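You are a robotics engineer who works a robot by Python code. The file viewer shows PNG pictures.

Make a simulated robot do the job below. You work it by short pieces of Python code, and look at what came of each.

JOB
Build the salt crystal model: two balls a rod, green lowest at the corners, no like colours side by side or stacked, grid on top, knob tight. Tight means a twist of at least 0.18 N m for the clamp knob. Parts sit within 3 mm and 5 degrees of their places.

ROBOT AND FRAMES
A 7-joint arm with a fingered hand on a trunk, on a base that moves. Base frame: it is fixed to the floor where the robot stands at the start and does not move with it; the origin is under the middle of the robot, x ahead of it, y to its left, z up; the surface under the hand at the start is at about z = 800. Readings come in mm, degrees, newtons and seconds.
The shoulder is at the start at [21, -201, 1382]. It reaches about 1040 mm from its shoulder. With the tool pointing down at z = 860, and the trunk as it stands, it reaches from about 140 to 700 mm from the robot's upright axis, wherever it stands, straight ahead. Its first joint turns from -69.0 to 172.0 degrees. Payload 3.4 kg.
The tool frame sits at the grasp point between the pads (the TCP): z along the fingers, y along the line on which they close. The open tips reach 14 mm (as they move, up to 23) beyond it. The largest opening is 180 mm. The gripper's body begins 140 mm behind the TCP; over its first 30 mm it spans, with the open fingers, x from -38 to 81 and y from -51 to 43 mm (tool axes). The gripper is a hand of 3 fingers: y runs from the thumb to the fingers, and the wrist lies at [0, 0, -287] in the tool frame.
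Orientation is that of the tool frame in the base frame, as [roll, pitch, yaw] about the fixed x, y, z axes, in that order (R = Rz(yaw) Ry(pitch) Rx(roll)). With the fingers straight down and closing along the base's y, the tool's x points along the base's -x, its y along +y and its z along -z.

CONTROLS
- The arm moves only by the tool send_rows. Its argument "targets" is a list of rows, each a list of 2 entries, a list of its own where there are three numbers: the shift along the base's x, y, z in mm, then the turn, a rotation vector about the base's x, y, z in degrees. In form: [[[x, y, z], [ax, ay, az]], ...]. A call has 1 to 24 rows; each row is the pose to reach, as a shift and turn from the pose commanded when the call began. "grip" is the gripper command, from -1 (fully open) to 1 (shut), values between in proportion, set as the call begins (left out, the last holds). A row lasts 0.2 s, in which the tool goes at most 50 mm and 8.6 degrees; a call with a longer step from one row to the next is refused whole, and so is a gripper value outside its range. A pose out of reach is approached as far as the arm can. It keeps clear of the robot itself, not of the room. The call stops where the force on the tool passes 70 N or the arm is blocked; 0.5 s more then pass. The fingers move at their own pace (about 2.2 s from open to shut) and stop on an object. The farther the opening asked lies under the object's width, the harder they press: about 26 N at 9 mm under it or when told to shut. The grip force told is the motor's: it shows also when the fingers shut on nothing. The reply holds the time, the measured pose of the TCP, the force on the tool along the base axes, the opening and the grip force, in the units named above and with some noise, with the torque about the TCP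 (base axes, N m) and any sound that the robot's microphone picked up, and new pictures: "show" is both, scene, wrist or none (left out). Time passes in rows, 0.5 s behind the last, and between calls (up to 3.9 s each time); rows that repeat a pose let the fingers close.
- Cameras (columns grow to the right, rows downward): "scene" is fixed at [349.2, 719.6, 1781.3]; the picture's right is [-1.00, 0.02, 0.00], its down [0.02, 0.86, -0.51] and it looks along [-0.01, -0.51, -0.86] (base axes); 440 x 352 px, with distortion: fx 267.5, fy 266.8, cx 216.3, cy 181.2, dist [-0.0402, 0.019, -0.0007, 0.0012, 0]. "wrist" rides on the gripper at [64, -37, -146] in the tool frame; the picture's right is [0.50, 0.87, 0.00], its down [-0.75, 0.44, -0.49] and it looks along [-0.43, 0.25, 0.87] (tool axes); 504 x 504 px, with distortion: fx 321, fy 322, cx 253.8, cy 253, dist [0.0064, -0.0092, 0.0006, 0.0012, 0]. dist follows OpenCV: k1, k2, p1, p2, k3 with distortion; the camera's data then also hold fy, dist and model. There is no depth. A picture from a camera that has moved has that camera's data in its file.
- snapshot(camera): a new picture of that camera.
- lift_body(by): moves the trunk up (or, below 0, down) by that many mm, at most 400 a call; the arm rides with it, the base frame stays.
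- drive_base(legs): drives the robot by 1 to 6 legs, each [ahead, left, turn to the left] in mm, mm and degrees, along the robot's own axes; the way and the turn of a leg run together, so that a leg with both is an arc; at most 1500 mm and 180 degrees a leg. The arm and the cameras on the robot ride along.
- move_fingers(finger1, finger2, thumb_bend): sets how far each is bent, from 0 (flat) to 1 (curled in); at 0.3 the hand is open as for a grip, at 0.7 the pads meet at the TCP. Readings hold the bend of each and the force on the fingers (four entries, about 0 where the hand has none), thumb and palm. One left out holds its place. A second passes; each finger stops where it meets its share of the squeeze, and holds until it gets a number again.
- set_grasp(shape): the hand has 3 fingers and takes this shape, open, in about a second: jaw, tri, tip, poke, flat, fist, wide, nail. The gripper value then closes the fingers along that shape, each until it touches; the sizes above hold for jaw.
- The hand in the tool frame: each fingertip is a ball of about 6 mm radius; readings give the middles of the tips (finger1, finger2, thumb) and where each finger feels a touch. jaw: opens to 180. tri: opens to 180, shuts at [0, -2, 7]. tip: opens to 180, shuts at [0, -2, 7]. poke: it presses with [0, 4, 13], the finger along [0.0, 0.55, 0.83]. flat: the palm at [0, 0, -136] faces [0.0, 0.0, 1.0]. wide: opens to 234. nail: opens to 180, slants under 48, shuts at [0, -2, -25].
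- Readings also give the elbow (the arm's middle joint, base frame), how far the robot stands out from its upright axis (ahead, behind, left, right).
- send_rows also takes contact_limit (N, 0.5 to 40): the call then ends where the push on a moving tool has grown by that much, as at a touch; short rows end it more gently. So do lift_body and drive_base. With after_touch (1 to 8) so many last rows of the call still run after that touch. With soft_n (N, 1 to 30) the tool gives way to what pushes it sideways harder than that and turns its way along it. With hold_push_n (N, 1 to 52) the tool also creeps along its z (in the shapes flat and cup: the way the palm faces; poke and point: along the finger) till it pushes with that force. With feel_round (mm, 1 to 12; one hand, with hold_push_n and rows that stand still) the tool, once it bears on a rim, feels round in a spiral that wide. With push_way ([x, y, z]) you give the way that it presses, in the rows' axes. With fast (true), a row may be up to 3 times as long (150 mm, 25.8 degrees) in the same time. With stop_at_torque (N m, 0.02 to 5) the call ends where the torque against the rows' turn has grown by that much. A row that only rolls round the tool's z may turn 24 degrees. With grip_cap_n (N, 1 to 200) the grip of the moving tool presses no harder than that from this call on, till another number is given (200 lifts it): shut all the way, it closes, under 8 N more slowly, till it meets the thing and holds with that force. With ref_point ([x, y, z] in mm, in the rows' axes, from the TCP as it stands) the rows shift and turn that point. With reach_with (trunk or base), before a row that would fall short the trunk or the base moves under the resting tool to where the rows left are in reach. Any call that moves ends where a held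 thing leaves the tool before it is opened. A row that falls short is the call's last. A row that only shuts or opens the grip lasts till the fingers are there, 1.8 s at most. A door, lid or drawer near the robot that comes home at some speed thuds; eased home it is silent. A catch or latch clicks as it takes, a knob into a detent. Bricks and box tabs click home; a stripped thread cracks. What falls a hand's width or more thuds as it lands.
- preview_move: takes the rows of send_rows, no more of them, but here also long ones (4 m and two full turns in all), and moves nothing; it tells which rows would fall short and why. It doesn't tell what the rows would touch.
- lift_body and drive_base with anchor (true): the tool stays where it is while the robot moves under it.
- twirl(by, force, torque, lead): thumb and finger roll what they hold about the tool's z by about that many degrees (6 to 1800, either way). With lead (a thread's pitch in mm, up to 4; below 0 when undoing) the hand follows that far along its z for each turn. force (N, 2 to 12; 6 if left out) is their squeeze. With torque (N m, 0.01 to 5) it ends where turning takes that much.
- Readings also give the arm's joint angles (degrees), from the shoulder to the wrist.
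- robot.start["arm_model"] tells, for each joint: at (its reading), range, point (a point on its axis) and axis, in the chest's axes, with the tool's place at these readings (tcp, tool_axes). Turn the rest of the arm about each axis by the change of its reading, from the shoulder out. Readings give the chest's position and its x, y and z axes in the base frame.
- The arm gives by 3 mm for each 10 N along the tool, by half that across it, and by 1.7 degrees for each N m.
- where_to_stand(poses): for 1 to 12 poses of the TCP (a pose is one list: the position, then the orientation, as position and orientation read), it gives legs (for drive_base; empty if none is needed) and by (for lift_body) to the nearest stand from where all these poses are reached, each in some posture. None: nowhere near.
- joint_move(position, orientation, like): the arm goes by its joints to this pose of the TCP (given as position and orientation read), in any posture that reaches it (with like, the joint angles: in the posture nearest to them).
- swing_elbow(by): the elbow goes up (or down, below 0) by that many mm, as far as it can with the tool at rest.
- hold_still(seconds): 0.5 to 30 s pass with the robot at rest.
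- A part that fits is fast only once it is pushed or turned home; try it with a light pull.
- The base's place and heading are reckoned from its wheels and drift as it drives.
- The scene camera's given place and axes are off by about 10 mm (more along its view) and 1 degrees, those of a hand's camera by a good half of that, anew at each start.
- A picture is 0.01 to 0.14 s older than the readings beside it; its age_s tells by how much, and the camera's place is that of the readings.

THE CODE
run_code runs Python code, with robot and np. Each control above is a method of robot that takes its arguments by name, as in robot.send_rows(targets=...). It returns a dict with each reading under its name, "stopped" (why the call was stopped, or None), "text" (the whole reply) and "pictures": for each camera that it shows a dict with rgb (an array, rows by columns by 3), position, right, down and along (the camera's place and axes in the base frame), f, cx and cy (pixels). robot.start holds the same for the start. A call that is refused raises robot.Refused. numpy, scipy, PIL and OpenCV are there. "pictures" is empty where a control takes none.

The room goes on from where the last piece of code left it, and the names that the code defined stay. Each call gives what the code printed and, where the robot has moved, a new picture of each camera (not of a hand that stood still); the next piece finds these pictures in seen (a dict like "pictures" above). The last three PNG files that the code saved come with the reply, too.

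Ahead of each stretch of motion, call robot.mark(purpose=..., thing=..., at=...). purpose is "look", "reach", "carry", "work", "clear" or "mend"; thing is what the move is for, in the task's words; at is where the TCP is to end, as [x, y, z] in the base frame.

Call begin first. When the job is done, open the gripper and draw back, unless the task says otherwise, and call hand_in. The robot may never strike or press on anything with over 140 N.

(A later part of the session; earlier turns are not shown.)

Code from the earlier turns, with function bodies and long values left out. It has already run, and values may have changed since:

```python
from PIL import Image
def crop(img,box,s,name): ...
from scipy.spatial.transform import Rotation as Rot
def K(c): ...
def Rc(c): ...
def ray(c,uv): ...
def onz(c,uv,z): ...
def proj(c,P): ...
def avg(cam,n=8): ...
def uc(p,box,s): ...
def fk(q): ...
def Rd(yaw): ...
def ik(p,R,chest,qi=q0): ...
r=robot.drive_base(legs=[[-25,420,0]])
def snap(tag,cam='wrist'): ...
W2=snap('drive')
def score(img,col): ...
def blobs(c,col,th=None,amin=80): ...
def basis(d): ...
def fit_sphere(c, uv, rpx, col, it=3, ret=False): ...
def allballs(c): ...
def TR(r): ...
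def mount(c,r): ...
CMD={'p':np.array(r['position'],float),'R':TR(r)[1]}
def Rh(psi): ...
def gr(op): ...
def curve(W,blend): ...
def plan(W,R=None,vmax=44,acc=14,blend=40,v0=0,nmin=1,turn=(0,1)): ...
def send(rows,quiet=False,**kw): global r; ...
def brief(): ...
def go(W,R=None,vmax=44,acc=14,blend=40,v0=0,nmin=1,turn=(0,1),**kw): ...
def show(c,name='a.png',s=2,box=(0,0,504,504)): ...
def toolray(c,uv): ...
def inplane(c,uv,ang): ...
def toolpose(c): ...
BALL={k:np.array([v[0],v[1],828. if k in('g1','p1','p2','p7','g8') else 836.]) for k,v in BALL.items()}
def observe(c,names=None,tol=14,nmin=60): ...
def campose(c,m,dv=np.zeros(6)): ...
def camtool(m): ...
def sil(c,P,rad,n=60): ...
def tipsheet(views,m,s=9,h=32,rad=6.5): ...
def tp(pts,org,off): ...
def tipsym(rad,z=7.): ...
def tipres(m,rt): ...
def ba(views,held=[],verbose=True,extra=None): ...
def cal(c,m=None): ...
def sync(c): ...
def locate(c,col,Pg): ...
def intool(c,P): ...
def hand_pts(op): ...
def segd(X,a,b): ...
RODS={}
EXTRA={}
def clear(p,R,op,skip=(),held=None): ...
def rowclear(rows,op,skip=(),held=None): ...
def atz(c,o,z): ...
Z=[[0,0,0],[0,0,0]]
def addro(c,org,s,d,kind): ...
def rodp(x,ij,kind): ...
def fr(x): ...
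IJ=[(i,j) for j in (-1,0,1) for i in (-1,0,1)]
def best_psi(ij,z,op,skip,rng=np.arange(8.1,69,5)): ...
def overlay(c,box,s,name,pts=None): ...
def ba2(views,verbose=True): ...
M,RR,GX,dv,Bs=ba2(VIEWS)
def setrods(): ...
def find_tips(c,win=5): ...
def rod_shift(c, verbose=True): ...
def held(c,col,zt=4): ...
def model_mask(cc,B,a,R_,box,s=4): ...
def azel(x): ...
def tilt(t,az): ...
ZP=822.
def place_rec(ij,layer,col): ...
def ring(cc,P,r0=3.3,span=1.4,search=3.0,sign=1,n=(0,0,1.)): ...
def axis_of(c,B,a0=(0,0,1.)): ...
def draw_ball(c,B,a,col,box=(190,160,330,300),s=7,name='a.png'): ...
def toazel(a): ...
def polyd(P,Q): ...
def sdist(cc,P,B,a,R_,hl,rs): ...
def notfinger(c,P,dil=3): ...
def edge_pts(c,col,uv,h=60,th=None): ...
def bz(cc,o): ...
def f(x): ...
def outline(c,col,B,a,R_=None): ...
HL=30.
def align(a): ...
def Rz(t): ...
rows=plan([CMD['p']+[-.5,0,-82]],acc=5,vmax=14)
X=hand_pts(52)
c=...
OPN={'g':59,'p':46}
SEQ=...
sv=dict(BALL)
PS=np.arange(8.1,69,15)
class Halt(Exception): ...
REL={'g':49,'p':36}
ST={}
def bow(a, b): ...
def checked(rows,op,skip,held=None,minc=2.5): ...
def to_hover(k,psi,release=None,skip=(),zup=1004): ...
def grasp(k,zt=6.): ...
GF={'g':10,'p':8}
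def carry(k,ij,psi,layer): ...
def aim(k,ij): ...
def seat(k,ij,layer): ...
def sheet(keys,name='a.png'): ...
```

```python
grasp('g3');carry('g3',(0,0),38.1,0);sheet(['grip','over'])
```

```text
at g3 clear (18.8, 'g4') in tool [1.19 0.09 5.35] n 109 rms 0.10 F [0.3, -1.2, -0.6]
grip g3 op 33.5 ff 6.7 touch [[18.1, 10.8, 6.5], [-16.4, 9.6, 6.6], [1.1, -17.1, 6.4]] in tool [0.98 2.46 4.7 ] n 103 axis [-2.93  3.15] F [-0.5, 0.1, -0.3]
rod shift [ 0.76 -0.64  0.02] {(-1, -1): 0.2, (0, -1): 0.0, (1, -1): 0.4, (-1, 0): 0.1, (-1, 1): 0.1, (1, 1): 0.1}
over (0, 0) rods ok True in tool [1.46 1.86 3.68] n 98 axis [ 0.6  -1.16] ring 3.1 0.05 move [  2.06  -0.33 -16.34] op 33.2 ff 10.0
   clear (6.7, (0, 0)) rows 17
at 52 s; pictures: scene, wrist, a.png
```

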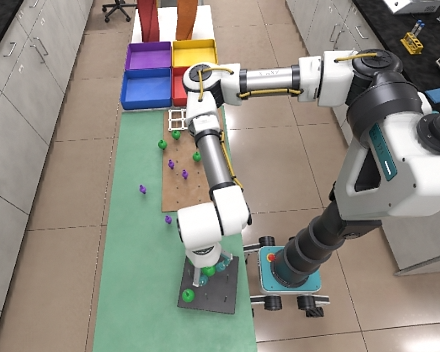

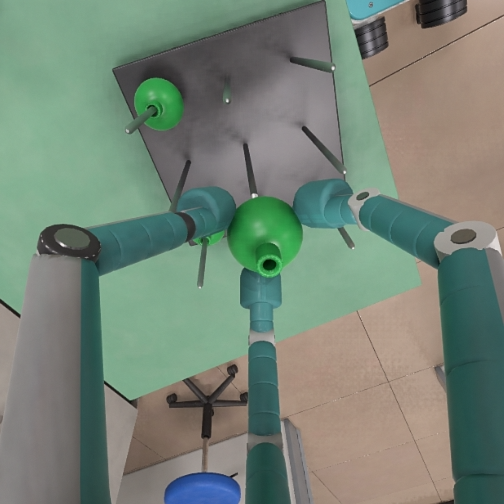

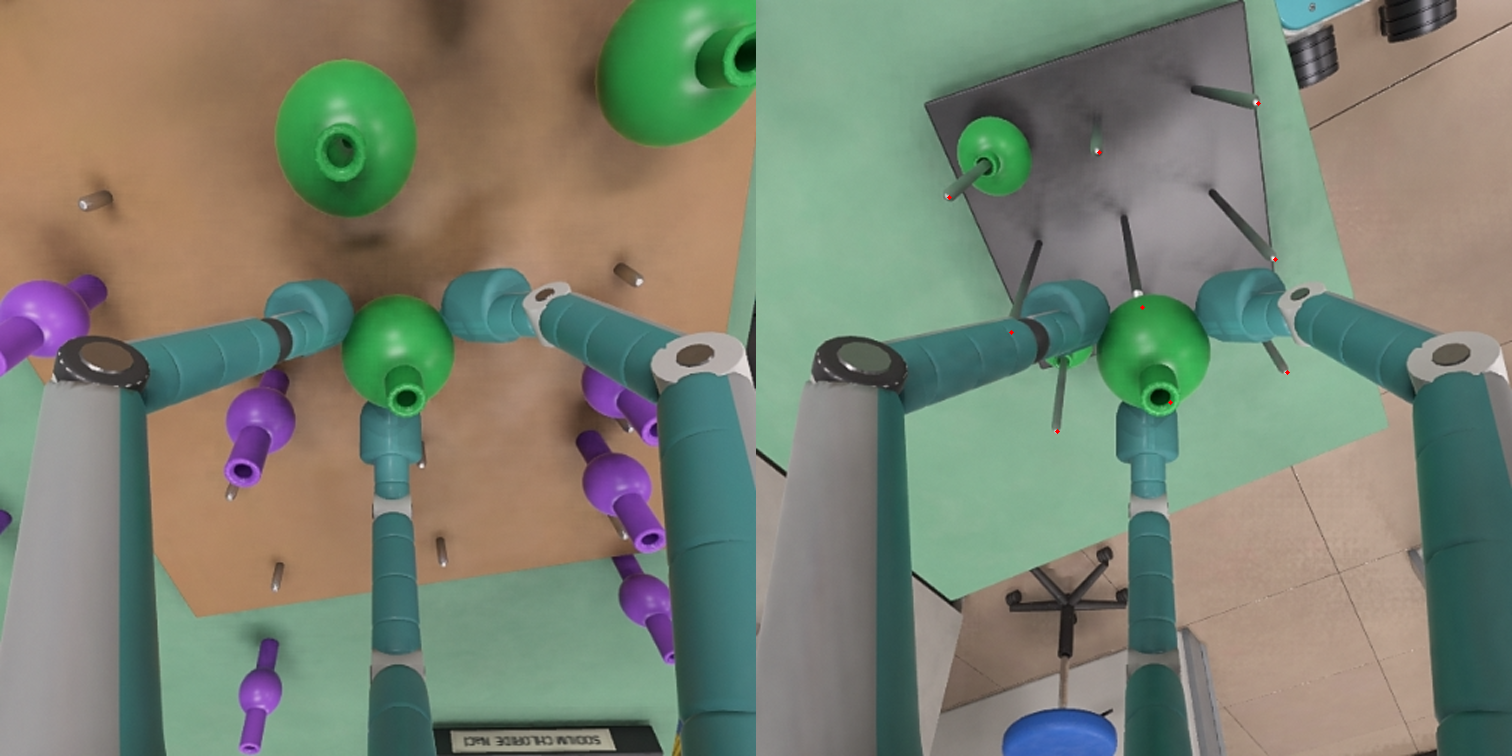

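```python
print(r['orientation'],r['fingertips'])
bt=intool(ST['over'],ST['B']);a=ST['a'];c0=RODS[(0,0)][0]
for frac in (1,.5,0):
  for dy in (-6,-3,0,3,6):
    Rv=Rot.from_matrix(align(a)@CMD['R']@Rh(38.1).T).as_rotvec()*frac
    R=Rz(dy)@Rot.from_rotvec(Rv).as_matrix()@Rh(38.1)
    print(frac,dy,[min(clear(np.r_[c0[:2],z]-R@bt,R,op,[(0,0)]) for z in np.arange(853,990,6)) for op in (35,49)])
draw_ball(ST['over'],ST['B'],ST['a'],'g');
```

```text
[175.7, 0.7, -141.7] [[22.2, 13.0, 7.8], [-19.3, 12.4, 6.6], [0.2, -21.1, 6.7]]
1 -6 [(2.9, (-1, 0)), (3.2, (-1, 0))]
1 -3 [(5.7, (1, -1)), (2.2, (1, -1))]
1 0 [(5.4, (1, -1)), (2.0, (1, -1))]
1 3 [(6.2, (1, -1)), (2.9, (1, -1))]
1 6 [(3.1, (0, 1)), (3.5, (0, 1))]
0.5 -6 [(0.8, (-1, 0)), (1.1, (-1, 0))]
0.5 -3 [(3.9, (-1, 0)), (4.1, (1, -1))]
0.5 0 [(7.0, (-1, 0)), (3.9, (1, -1))]
0.5 3 [(5.0, (0, 1)), (4.8, (1, -1))]
0.5 6 [(1.8, (0, 1)), (1.9, (0, 1))]
0 -6 [(-1.2, (-1, 0)), (-1.2, (-1, 0))]
0 -3 [(1.9, (-1, 0)), (1.8, (-1, 0))]
0 0 [(5.0, (-1, 0)), (4.9, (-1, 0))]
0 3 [(3.3, (0, 1)), (3.5, (0, 1))]
0 6 [(0.3, (0, 1)), (0.4, (0, 1))]
at 52 s; pictures: a.png
```

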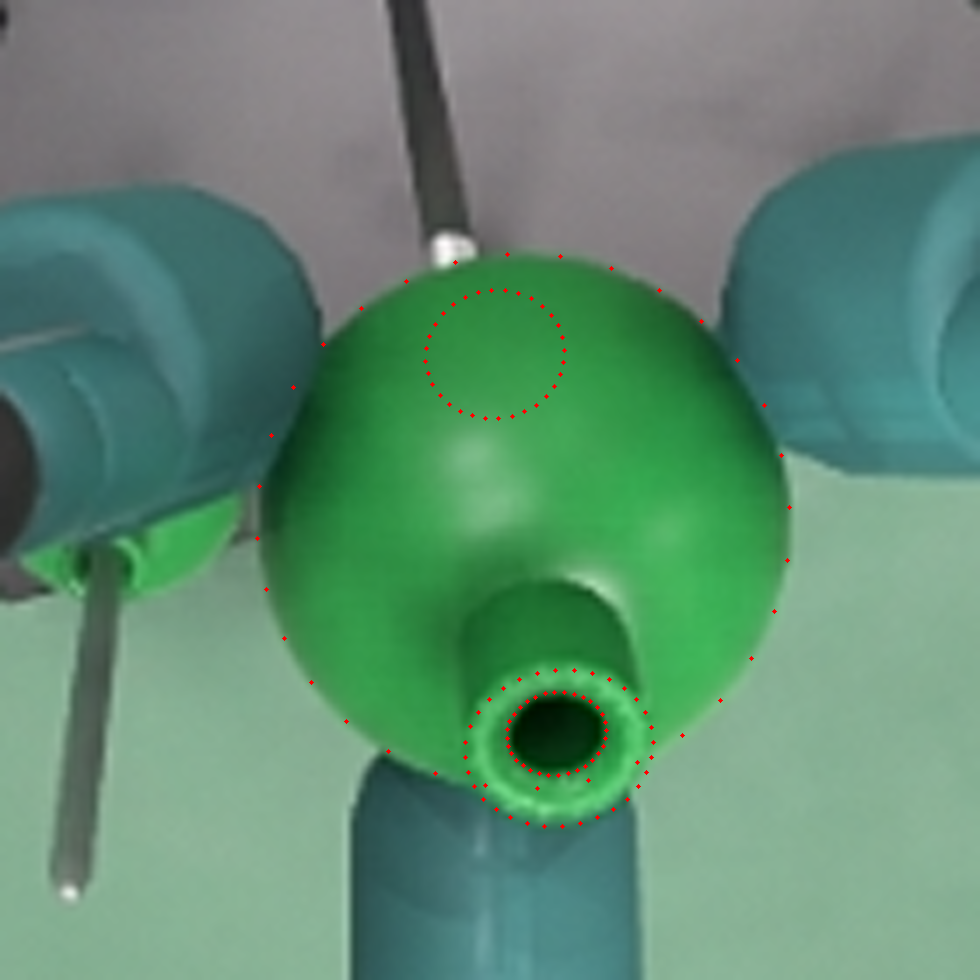

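```python
def seat(k,ij,layer,gain=1.,minc=2.):
    B=ST['B'];a=ST['a'];top=RODS[ij][1]+ST['sh'];p=CMD['p'].copy()
    rv=Rot.from_matrix(align(a)).as_rotvec(degrees=True)*gain
    if np.linalg.norm(rv)<.9: rv*=0
    Q=Rot.from_rotvec(rv,degrees=True).as_matrix();a2=Q@a
    d=top-(p+Q@(B-p)-a2*HL*.8);gap=-d[2]-HL*.2
    if np.linalg.norm(d[:2])>3.5 or np.linalg.norm(a[:2])>.08 or gap<3: raise Halt('large offset')
    zs=np.arange(5,gap+23,5);n0=max(1,int((gap-2)//5))
    rows=[[[d[0]*min(1,(i+1)/n0),d[1]*min(1,(i+1)/n0),-z],(rv*min(1,(i+1)/n0)).tolist()] for i,z in enumerate(zs)]
    dz=B[2]-ST['sh'][2]-(ZP+HL*(1+2*layer))-1.5
    cl=rowclear(rows+[[[d[0],d[1],-z],rv.tolist()] for z in np.linspace(zs[-1],dz,8)],r['opening'],[ij])
    if cl[0]<minc: raise Halt(str(cl))
    send(rows,contact_limit=4,quiet=True,grip_cap_n=6)
    print('thread F',r['contact_force'],r['position'],'clear',cl)
    if r['stopped']: raise Halt('stopped')
    e=-a2[:2]*HL*.8
    send(plan([CMD['p']+[e[0],e[1],-(dz-zs[-1])]],acc=5,vmax=17),quiet=True)
    c=snap('down_'+k);ST['down']=c;sync(c);print('down F',r['contact_force'],r['position'],toolpose(c)[0],'op',r['opening'])
    if r['stopped'] or np.linalg.norm(r['contact_force'])>8: raise Halt('force')
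    ST['placed']=place_rec(ij,layer,k[0])
seat('g3',(0,0),0,gain=1.3);overlay(ST['down'],(0,0,504,504),2,'a.png');
```

```text
thread F [-0.2, -0.5, -0.4] [375.1, 556.6, 977.6] clear (5.6, (1, -1))
down F [0.9, -0.9, 0.1] [375.4, 556.1, 857.2] [374.3  556.4  855.94] op 34.5
at 56 s; pictures: scene, wrist, a.png
```

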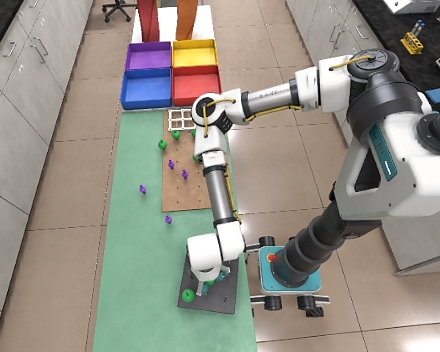

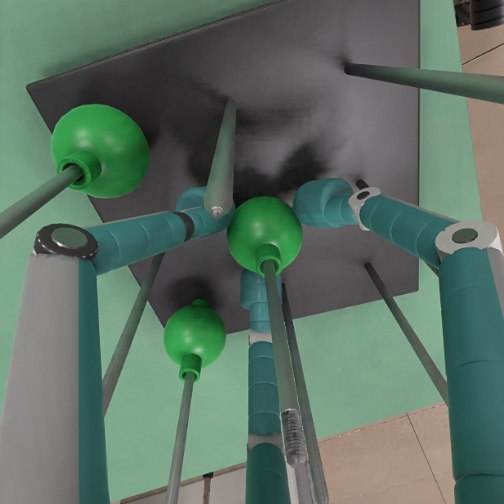

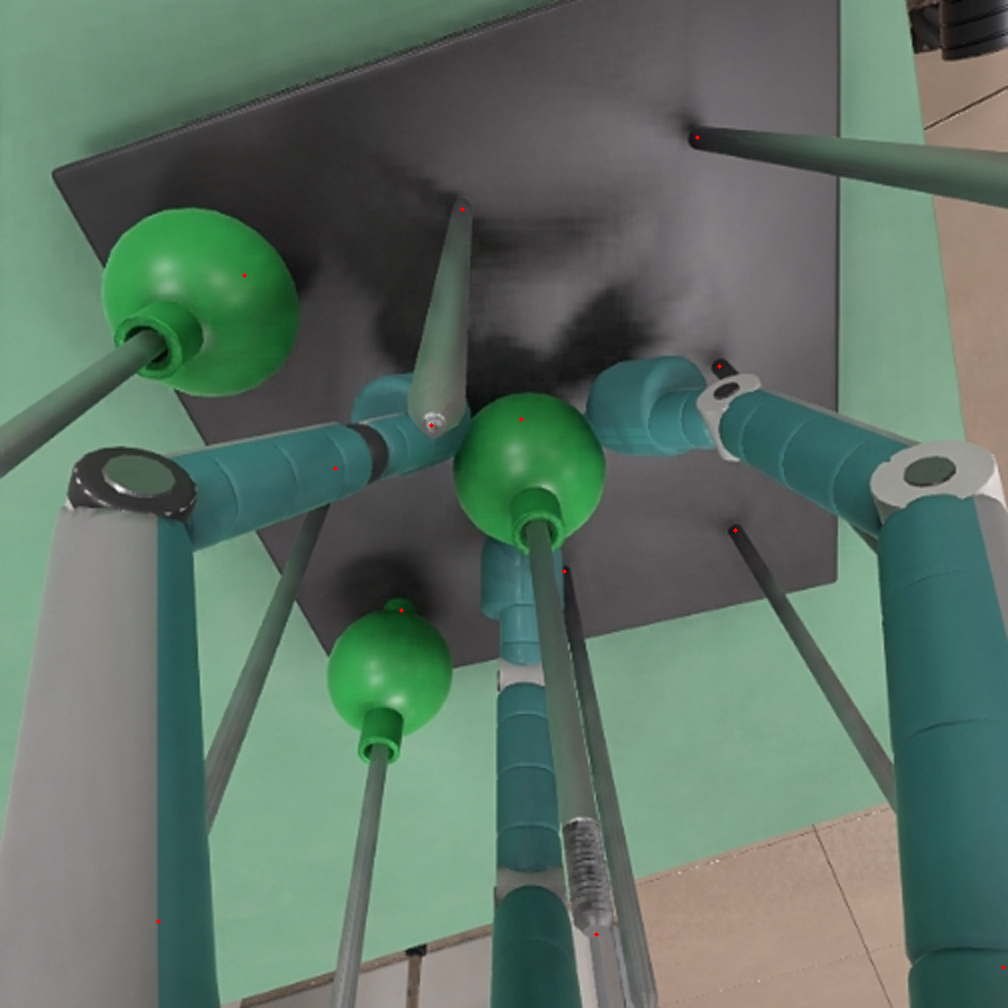

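```python
GF={'g':6,'p':6}
to_hover('g4',38.1,release=48,skip=[ST['placed']],zup=1012)
grasp('g4');carry('g4',(-1,1),53.1,0);sheet(['grip','over'])
```

```text
hover g4 clear (3.4, (1, -1)) rows 20 B [431.26  47.43 836.69] at z [431.29  47.53 836.4 ] prev [431.94  46.72 836.4 ] n 120 rms 0.05 axis [-0.18  0.41]
at g4 clear (14.2, 'g5') in tool [ 0.26 -0.31  6.38] n 109 rms 0.09 F [-0.2, 0.3, -0.4]
grip g4 op 36.5 ff 5.8 touch [[17.6, 10.7, 5.8], [-17.2, 10.9, 6.1], [0.4, -18.1, 6.0]] in tool [-0.16  1.23  4.67] n 99 axis [-1.02  3.33] F [0.1, -0.9, -0.1]
rod shift [ 1.08 -0.17  0.05] {(-1, 0): 0.0, (1, 0): 0.3, (0, 1): 0.2, (1, 1): 0.3}
over (-1, 1) rods ok True in tool [0.18 0.94 3.66] n 93 axis [-0.07  0.03] ring 3.1 0.06 move [  1.06   1.32 -16.95] op 36.3 ff 6.3
   clear (6.6, (-1, 1)) rows 20
at 70 s; pictures: scene, wrist, a.png
```

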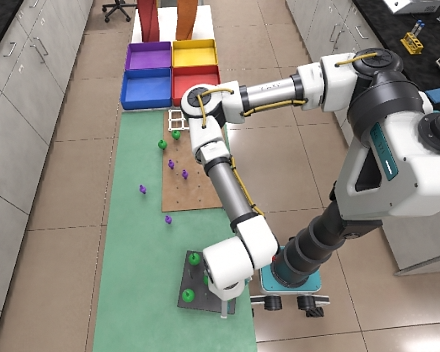

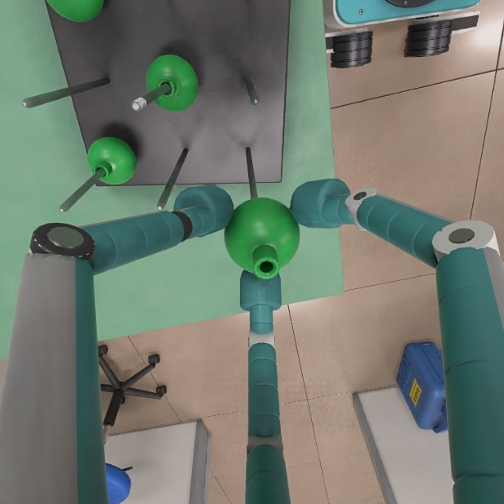

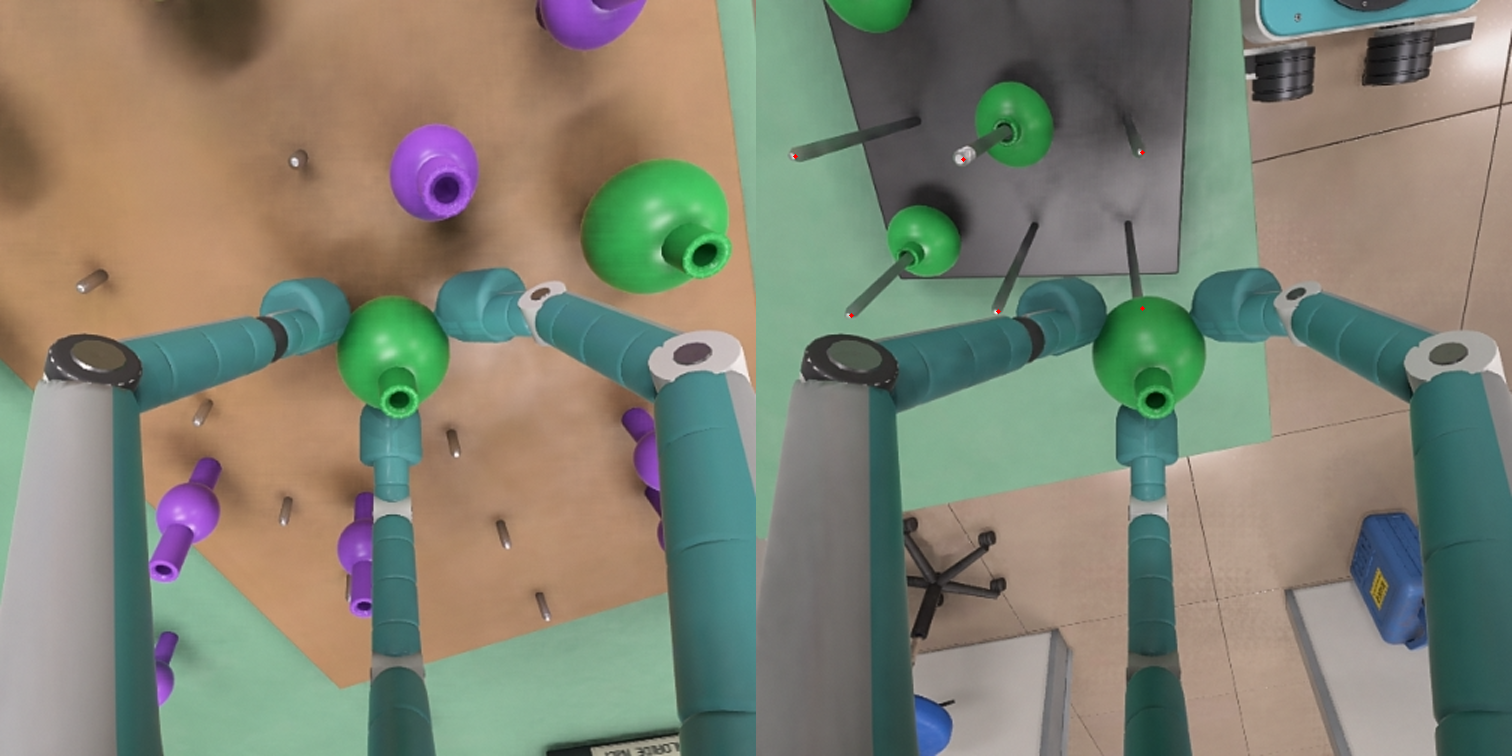

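```python
seat('g4',(-1,1),0)
to_hover('g5',30,release=49,skip=[ST['placed']],zup=1008)
sheet(['down','hov'])
```

```text
thread F [0.3, -0.4, -0.8] [322.4, 623.8, 965.8] clear (13.2, (0, 0))
down F [-0.3, -0.4, 0.2] [321.6, 622.5, 857.0] [321.15 622.87 856.06] op 34.8
hover g5 clear (12.2, (0, 0)) rows 21 B [342.31  39.05 837.76] at z [342.42  39.28 837.08] prev [341.69  38.95 837.08] n 120 rms 0.06 axis [-0.37  0.18]
at 80 s; pictures: scene, wrist, a.png
```

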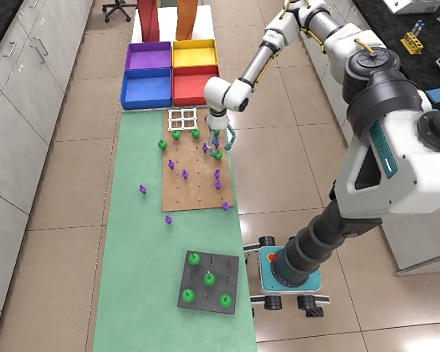

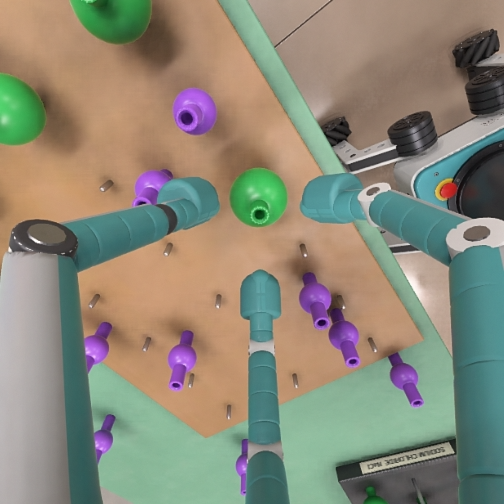

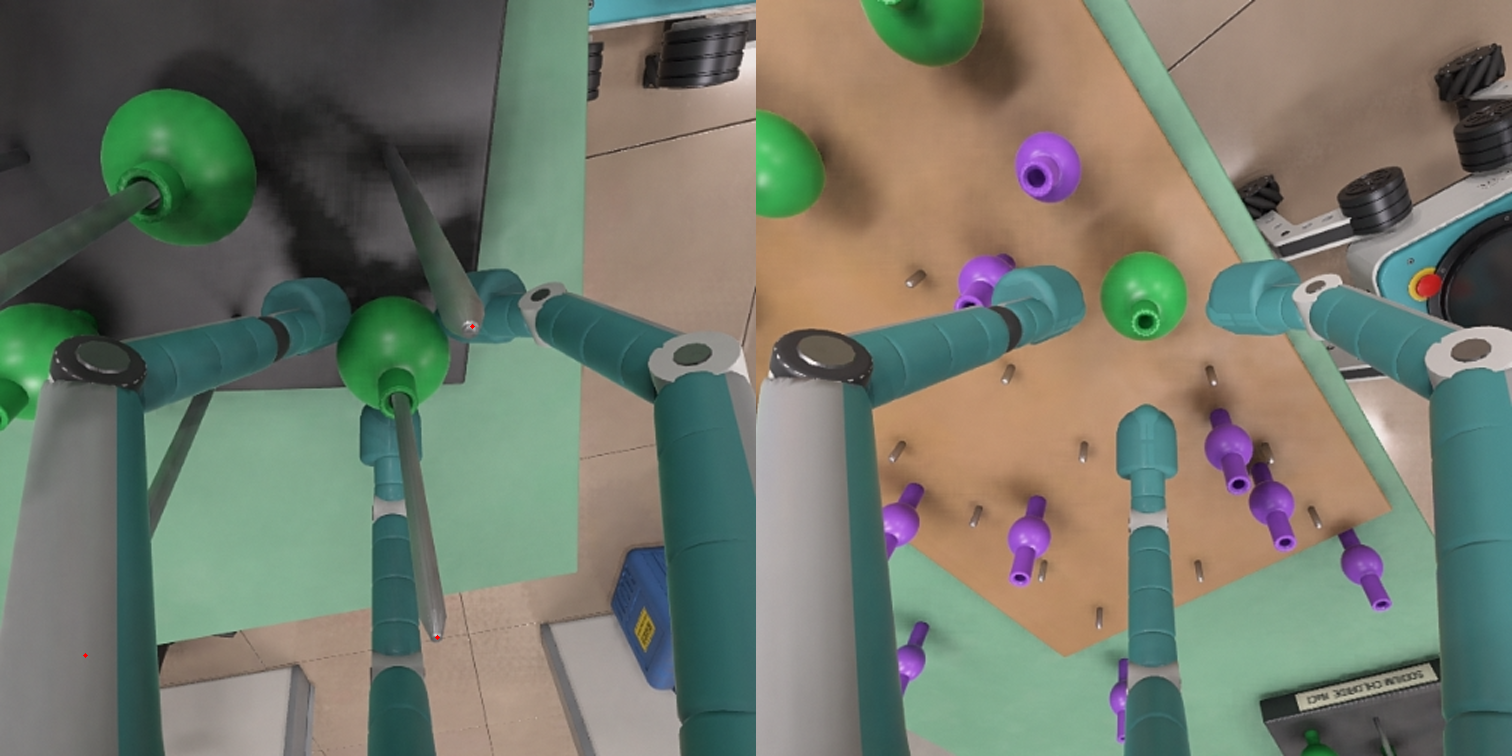

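```python
grasp('g5',6.5);carry('g5',(-1,-1),23.1,0);sheet(['grip','over'])
```

```text
at g5 clear (10.2, 'p9') in tool [-0.72 -0.55  4.12] n 109 rms 0.11 F [-0.3, -0.4, -0.3]
grip g5 op 35.3 ff 6.1 touch [[17.9, 9.7, 5.6], [-16.9, 9.7, 6.4], [1.4, -17.9, 5.8]] in tool [-0.03  1.33  3.04] n 105 axis [-2.65  2.44] F [0.2, -0.1, -0.5]
rod shift [0.78 0.38 0.18] {(0, -1): 0.1, (1, -1): 0.2, (-1, 0): 0.0, (-1, 1): 0.3, (1, 1): 0.1}
over (-1, -1) rods ok True in tool [0.01 1.04 1.83] n 79 axis [-0.05 -0.13] ring 3.1 0.06 move [ -0.11  -1.46 -18.98] op 35.0 ff 6.5
   clear (5.0, (-1, -1)) rows 17
at 87 s; pictures: scene, wrist, a.png
```

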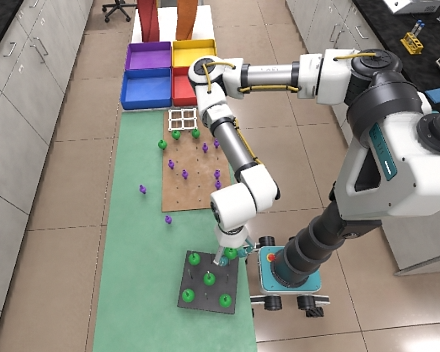

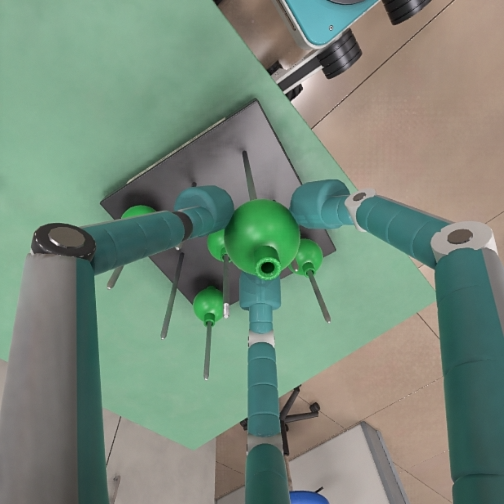

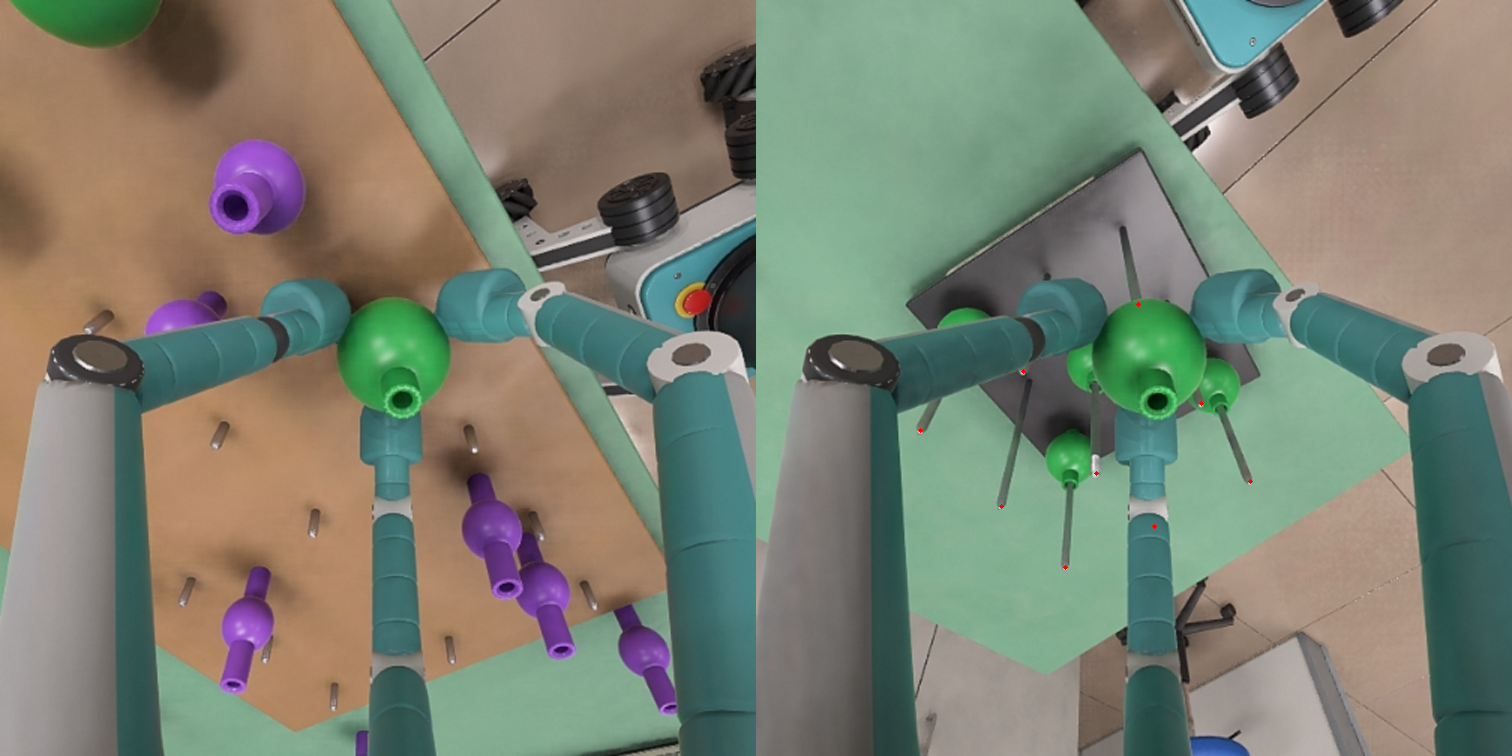

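```python
seat('g5',(-1,-1),0)
to_hover('p1',23.1,release=49,skip=[ST['placed']],zup=996)
sheet(['down','hov'])
```

```text
thread F [-0.4, 0.6, -0.8] [305.5, 502.9, 963.6] clear (14.9, (0, 0))
down F [0.4, -0.7, -0.3] [307.1, 503.9, 854.6] [305.84 502.92 854.97] op 36.3
hover p1 clear (12.6, (0, 0)) rows 13 B [312.43 277.6  828.89] at z [312.52 277.73 828.45] prev [311.87 278.57 828.45] n 99 rms 0.17 axis [0.32 0.64]
at 95 s; pictures: scene, wrist, a.png
```

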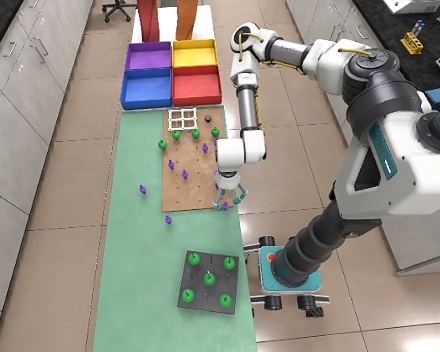

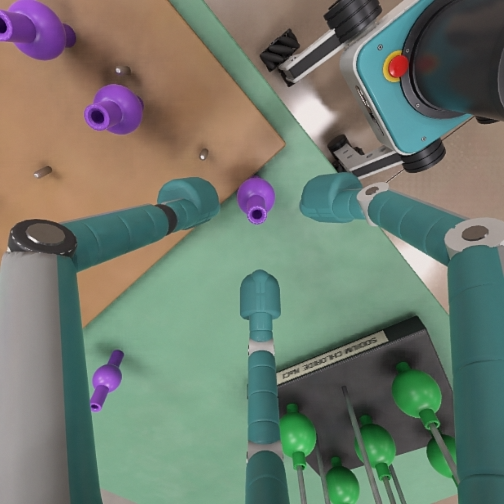

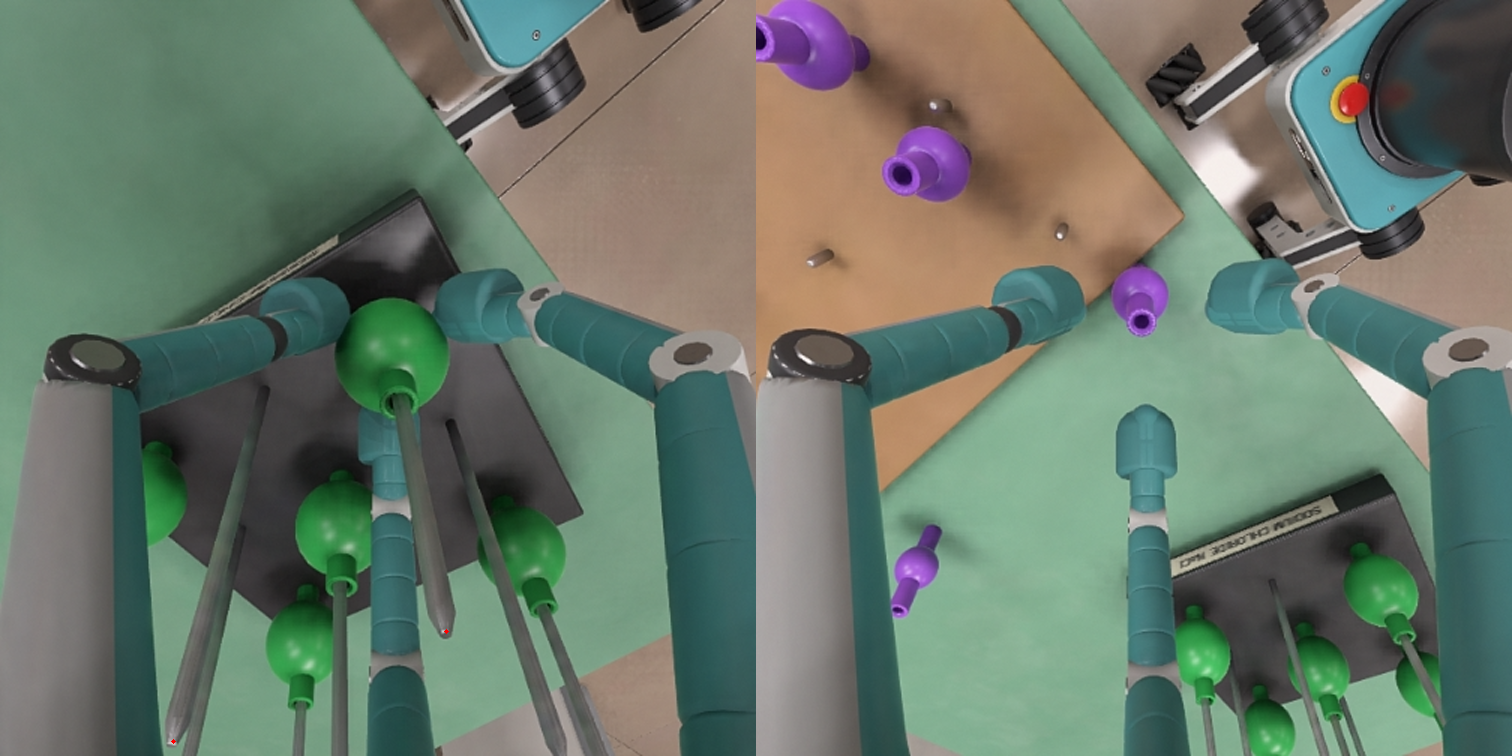

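```python
cc=cal(ST['hov'])
print(onz(cc,[(203.5,157),(203.8,151),(118,69.5),(37,174),(47,170)],824),onz(cc,[(204,151),(48,170)],807.3))
pegs=onz(cal(W2),np.array([(718,149),(821,207),(423,204),(368,352),(469,396),(562,436),(650,473),(731,509),(813,397)])/2-.25,824);print(pegs)
```

```text
[[323.85 236.78 824.  ]
 [321.16 234.05 824.  ]
 [329.86 170.18 824.  ]
 [418.77 177.99 824.  ]
 [411.26 180.41 824.  ]] [[325.1  235.7  807.3 ]
 [421.83 178.19 807.3 ]]
[[337.1  103.48 824.  ]
 [330.87 170.02 824.  ]
 [436.73 -18.8  824.  ]
 [525.8  -12.05 824.  ]
 [520.4   53.98 824.  ]
 [514.75 119.17 824.  ]
 [508.52 184.88 824.  ]
 [503.63 250.39 824.  ]
 [414.55 242.76 824.  ]]
at 95 s; pictures: none, as the robot has not moved
```

```python
for i,(x0,y0) in enumerate([(325,236),(414.5,243.3),(503.6,250.5)]):
    for j in range(6):
        q=np.array([x0+5.55*j,y0-65.8*j]);EXTRA['peg%d%d'%(i,j)]=(np.r_[q,807],np.r_[q,823],2.5)
print([clear(BALL['p1']+[0,0,6.5],Rh(ps),46,['p1']) for ps in (23.1,38,53)])
grasp('p1',6.5);sheet(['at','grip']);B,a,o,r0,e=held(ST['grip'],'p');draw_ball(ST['grip'],B,a,'p',name='b.png');print(r['text'])
```

```text
[(0.1, 'peg00'), (5.9, 'peg00'), (14.2, 'peg00')]
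Traceback (most recent call last):
  File "code49", line 6, in <module>
    grasp('p1',6.5);sheet(['at','grip']);B,a,o,r0,e=held(ST['grip'],'p');draw_ball(ST['grip'],B,a,'p',name='b.png');print(r['text'])
    ~~~~~^^^^^^^^^^
  File "code40", line 40, in grasp
    rows=plan([tgt+[0,0,30],tgt],Rh(ST['psi']),acc=5,vmax=15,blend=15);cl=checked(rows,OPN[col],[k],minc=1.5)
                                                                          ~~~~~~~^^^^^^^^^^^^^^^^^^^^^^^^^^^^
  File "code40", line 13, in checked
    if cl[0]<minc or 'every row is in reach' not in pv: raise Halt(str((cl,pv)))
                                                        ^^^^^^^^^^^^^^^^^^^^^^^^
Halt: ((0.1, 'peg00'), 'every row is in reach\nfingertips at the last pose, as now bent (base frame): [[284.0, 282.0, 828.0], [333.0, 303.0, 828.0], [326.0, 250.0, 828.0]]')
at 95 s; pictures: scene, wrist
```

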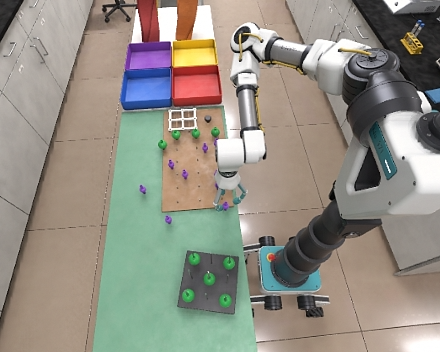

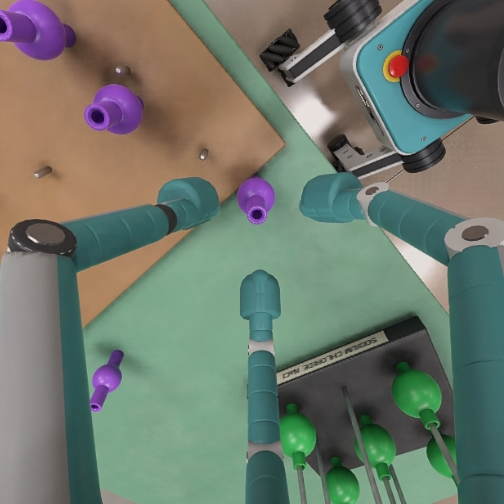

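```python
ST['psi']=40
def grasp(k,zt=6.5):
    col=k[0];g=BALL[k];tgt=g+[0,0,zt]-Rh(ST['psi'])@[0.2,0.3,0]
    rows=plan([tgt+[0,0,30],tgt],Rh(ST['psi']),acc=5,vmax=15,blend=15,turn=(0,.6));cl=checked(rows,OPN[col],[k],minc=1.5)
    send(rows,quiet=True,grip=gr(OPN[col]))
    if r['stopped']: raise Halt('stopped')
    c=snap('at_'+k);ST['at']=c;sync(c);B,o=locate(c,col,g)
    if o is None: raise Halt('ball not found')
    B=atz(c,o,g[2]+(B[2]-g[2])*.5);bt=intool(c,B);print('at',k,'clear',cl,'in tool',bt,'n',o['n'],'rms %.2f'%o['rms'],'F',r['contact_force'])
    if np.linalg.norm(bt[:2])>4 or o['n']<50 or abs(bt[2]-zt)>3.5: raise Halt('ball not as expected')
    if np.linalg.norm(bt[:2]-[.2,.3])>1.5:
        d=CMD['R']@(bt-[.2,.3,zt]);print('correct',d);send([[d.tolist(),[0,0,0]]],quiet=True)
    send([Z],grip=1,grip_cap_n=GF[col],quiet=True)
    c=snap('grip_'+k);ST['grip']=c;sync(c);B,a,o,r0,e=held(c,col)
    ST['bt']=intool(c,B);ST['at_']=CMD['R'].T@a
    print('grip',k,'op',r['opening'],'ff',r['finger_force'],'touch',r.get('touch'),'in tool',ST['bt'],'n',o['n'],'axis',a[:2]*57.3,'ring %.1f %.2f'%(r0,e),'F',r['contact_force'])
    if abs(r['opening']-{'g':35.5,'p':22}[col])>4 or np.linalg.norm(a[:2])>.12: raise Halt('grip not as expected')
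    BALL.pop(k)
try: grasp('p1')
finally:
    sheet(['at','grip']);B,a,o,r0,e=held(ST['grip'],'p');draw_ball(ST['grip'],B,a,'p',name='b.png')
```

```text
at p1 clear (7.1, 'peg00') in tool [0.11 1.24 6.2 ] n 88 rms 0.15 F [0.9, -0.1, 0.6]
grip p1 op 23.6 ff 6.4 touch [[7.9, 4.7, 6.9], [-12.1, 6.7, 6.3], [-0.4, -14.5, 5.3]] in tool [-3.57 -0.35  5.78] n 74 axis [4.88 2.78] ring 3.1 0.07 F [0.8, 0.7, 0.0]
at 99 s; pictures: scene, wrist, a.png, b.png
```

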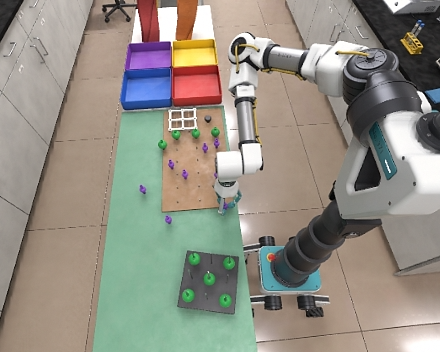

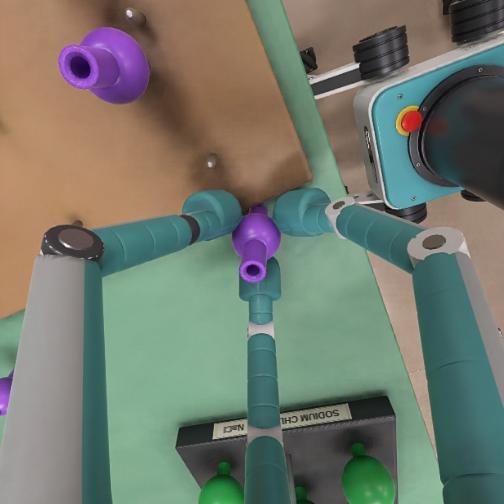

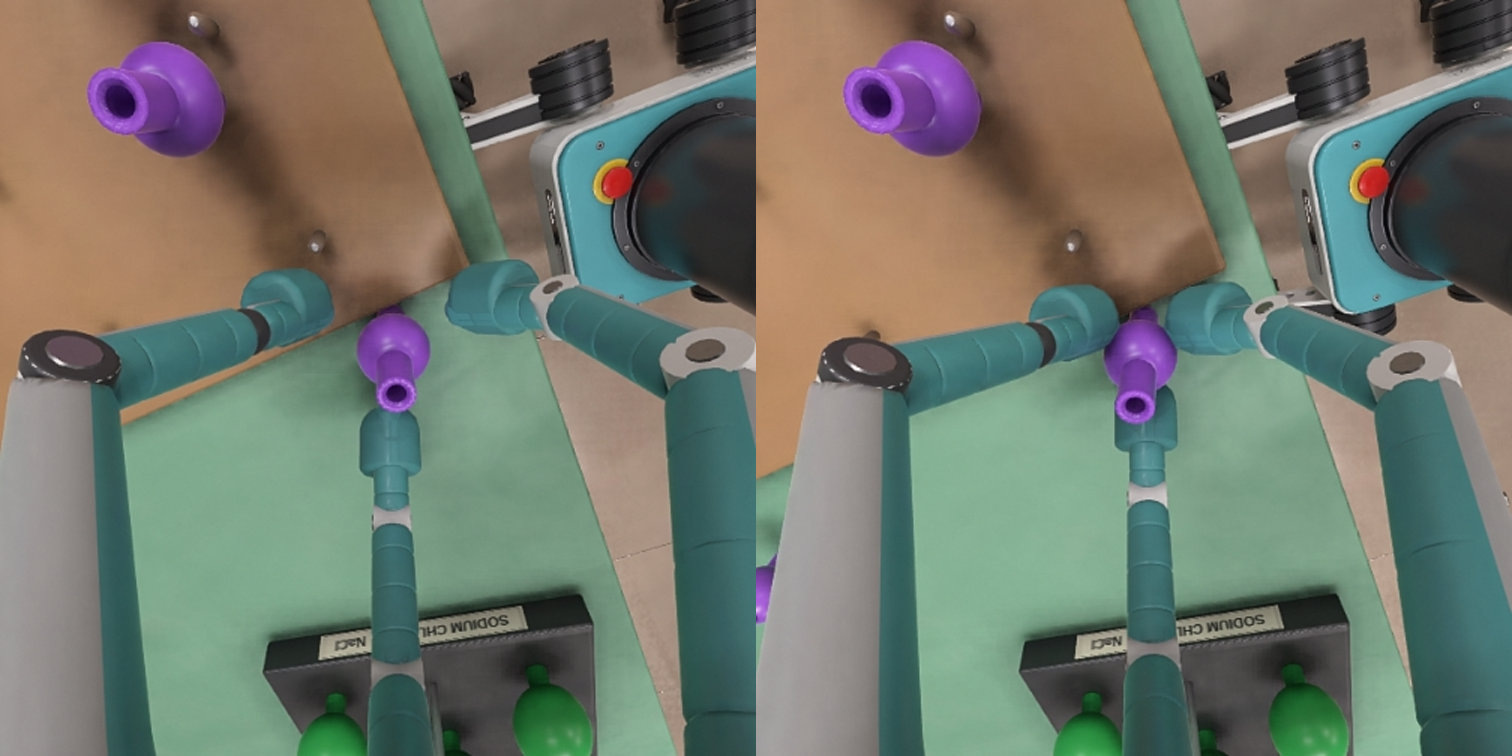

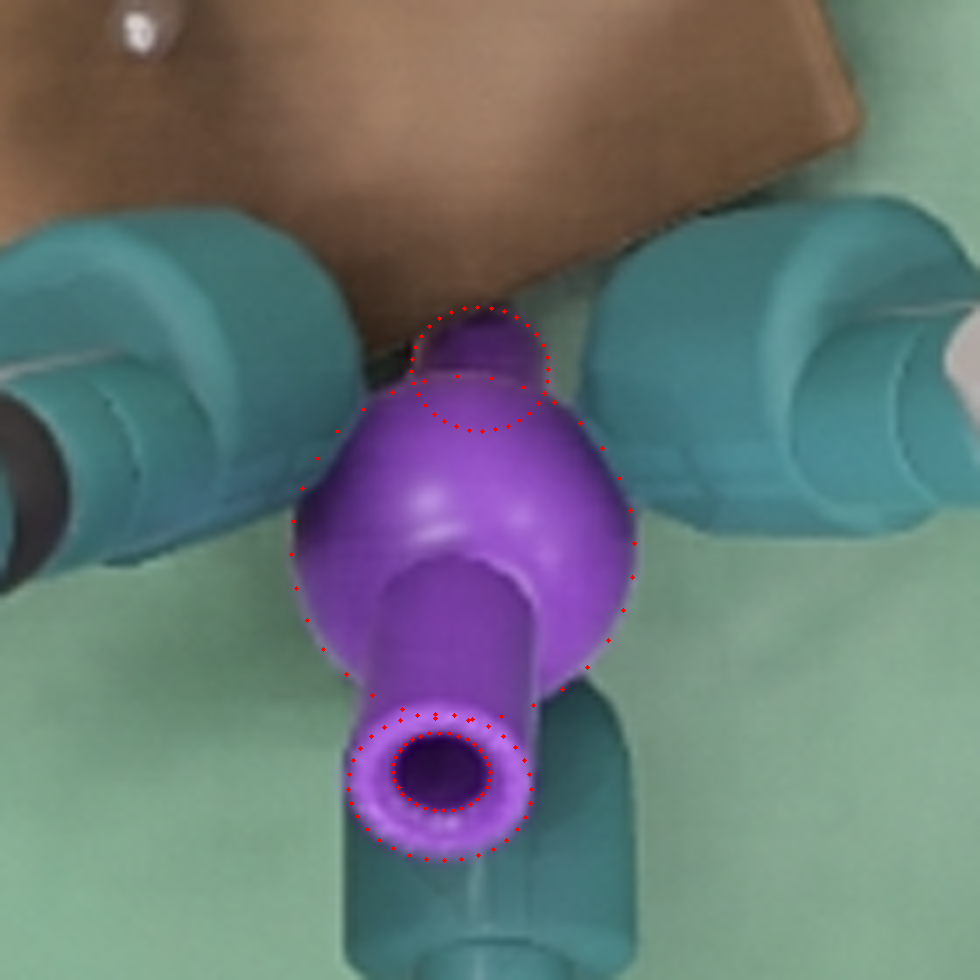

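```python
def carry(k,ij,psi,layer):
    col=k[0];top=RODS[ij][1];p=CMD['p'];R=Rh(psi);a=R@ST['at_']
    if np.linalg.norm(a[:2])>.02: R=align(a)@R
    hov=top+[0,0,HL+8]-R@ST['bt'];zc=max(hov[2]+9,1012 if ij[1]>=0 else 1004);up=np.r_[p[:2],935];over=np.r_[hov[:2],zc]
    u=(over-up)[:2];t=np.clip((425-p[1])/u[1],.2,.9)
    m=np.r_[up[:2]+u*t,zc];W=[up]+bow(up,m)+[m,over,hov];bl=[(50,70)]+[70]*(len(W)-3)+[(30,14)]
    rows=plan(W,R,blend=bl,turn=(.15,.92),acc=10)
    bt=ST['bt'];cl=checked(rows,r['opening'],[],np.array([np.r_[bt,RR[0 if col=='g' else 1]],np.r_[bt-ST['at_']*24,6.5]]))
    fin=min(clear(np.r_[hov[:2],z],R,REL[col],[ij]) for z in np.arange(857+60*layer,990,8));print('seat clearance',fin)
    robot.mark(purpose="carry",thing={'g':'green','p':'purple'}[col]+" ball to its rod",at=list(np.r_[hov[:2],ZP+HL*(1+2*layer)+4]))
    send(rows,quiet=True)
    if r['stopped']: raise Halt('stopped')
    aim(k,ij);print('   clear',cl,'rows',len(rows))
carry('p1',(-1,0),23.1,0);sheet(['grip','over']);draw_ball(ST['over'],ST['B'],ST['a'],'p',name='b.png');
```

```text
seat clearance (2.3, 'gL0_00')
rod shift [-0.86 -0.51 -0.72] {(-1, -1): 0.3, (0, -1): 4.4, (1, -1): 0.2, (1, 1): 0.3}
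over (-1, 0) rods ok True in tool [-3.48 -1.46  4.99] n 76 axis [-0.26 -1.82] ring 3.2 0.07 move [ -0.41  -1.14 -14.35] op 24.0 ff 3.9
   clear (5.0, (-1, 0)) rows 14
at 102 s; pictures: scene, wrist, a.png, b.png
```

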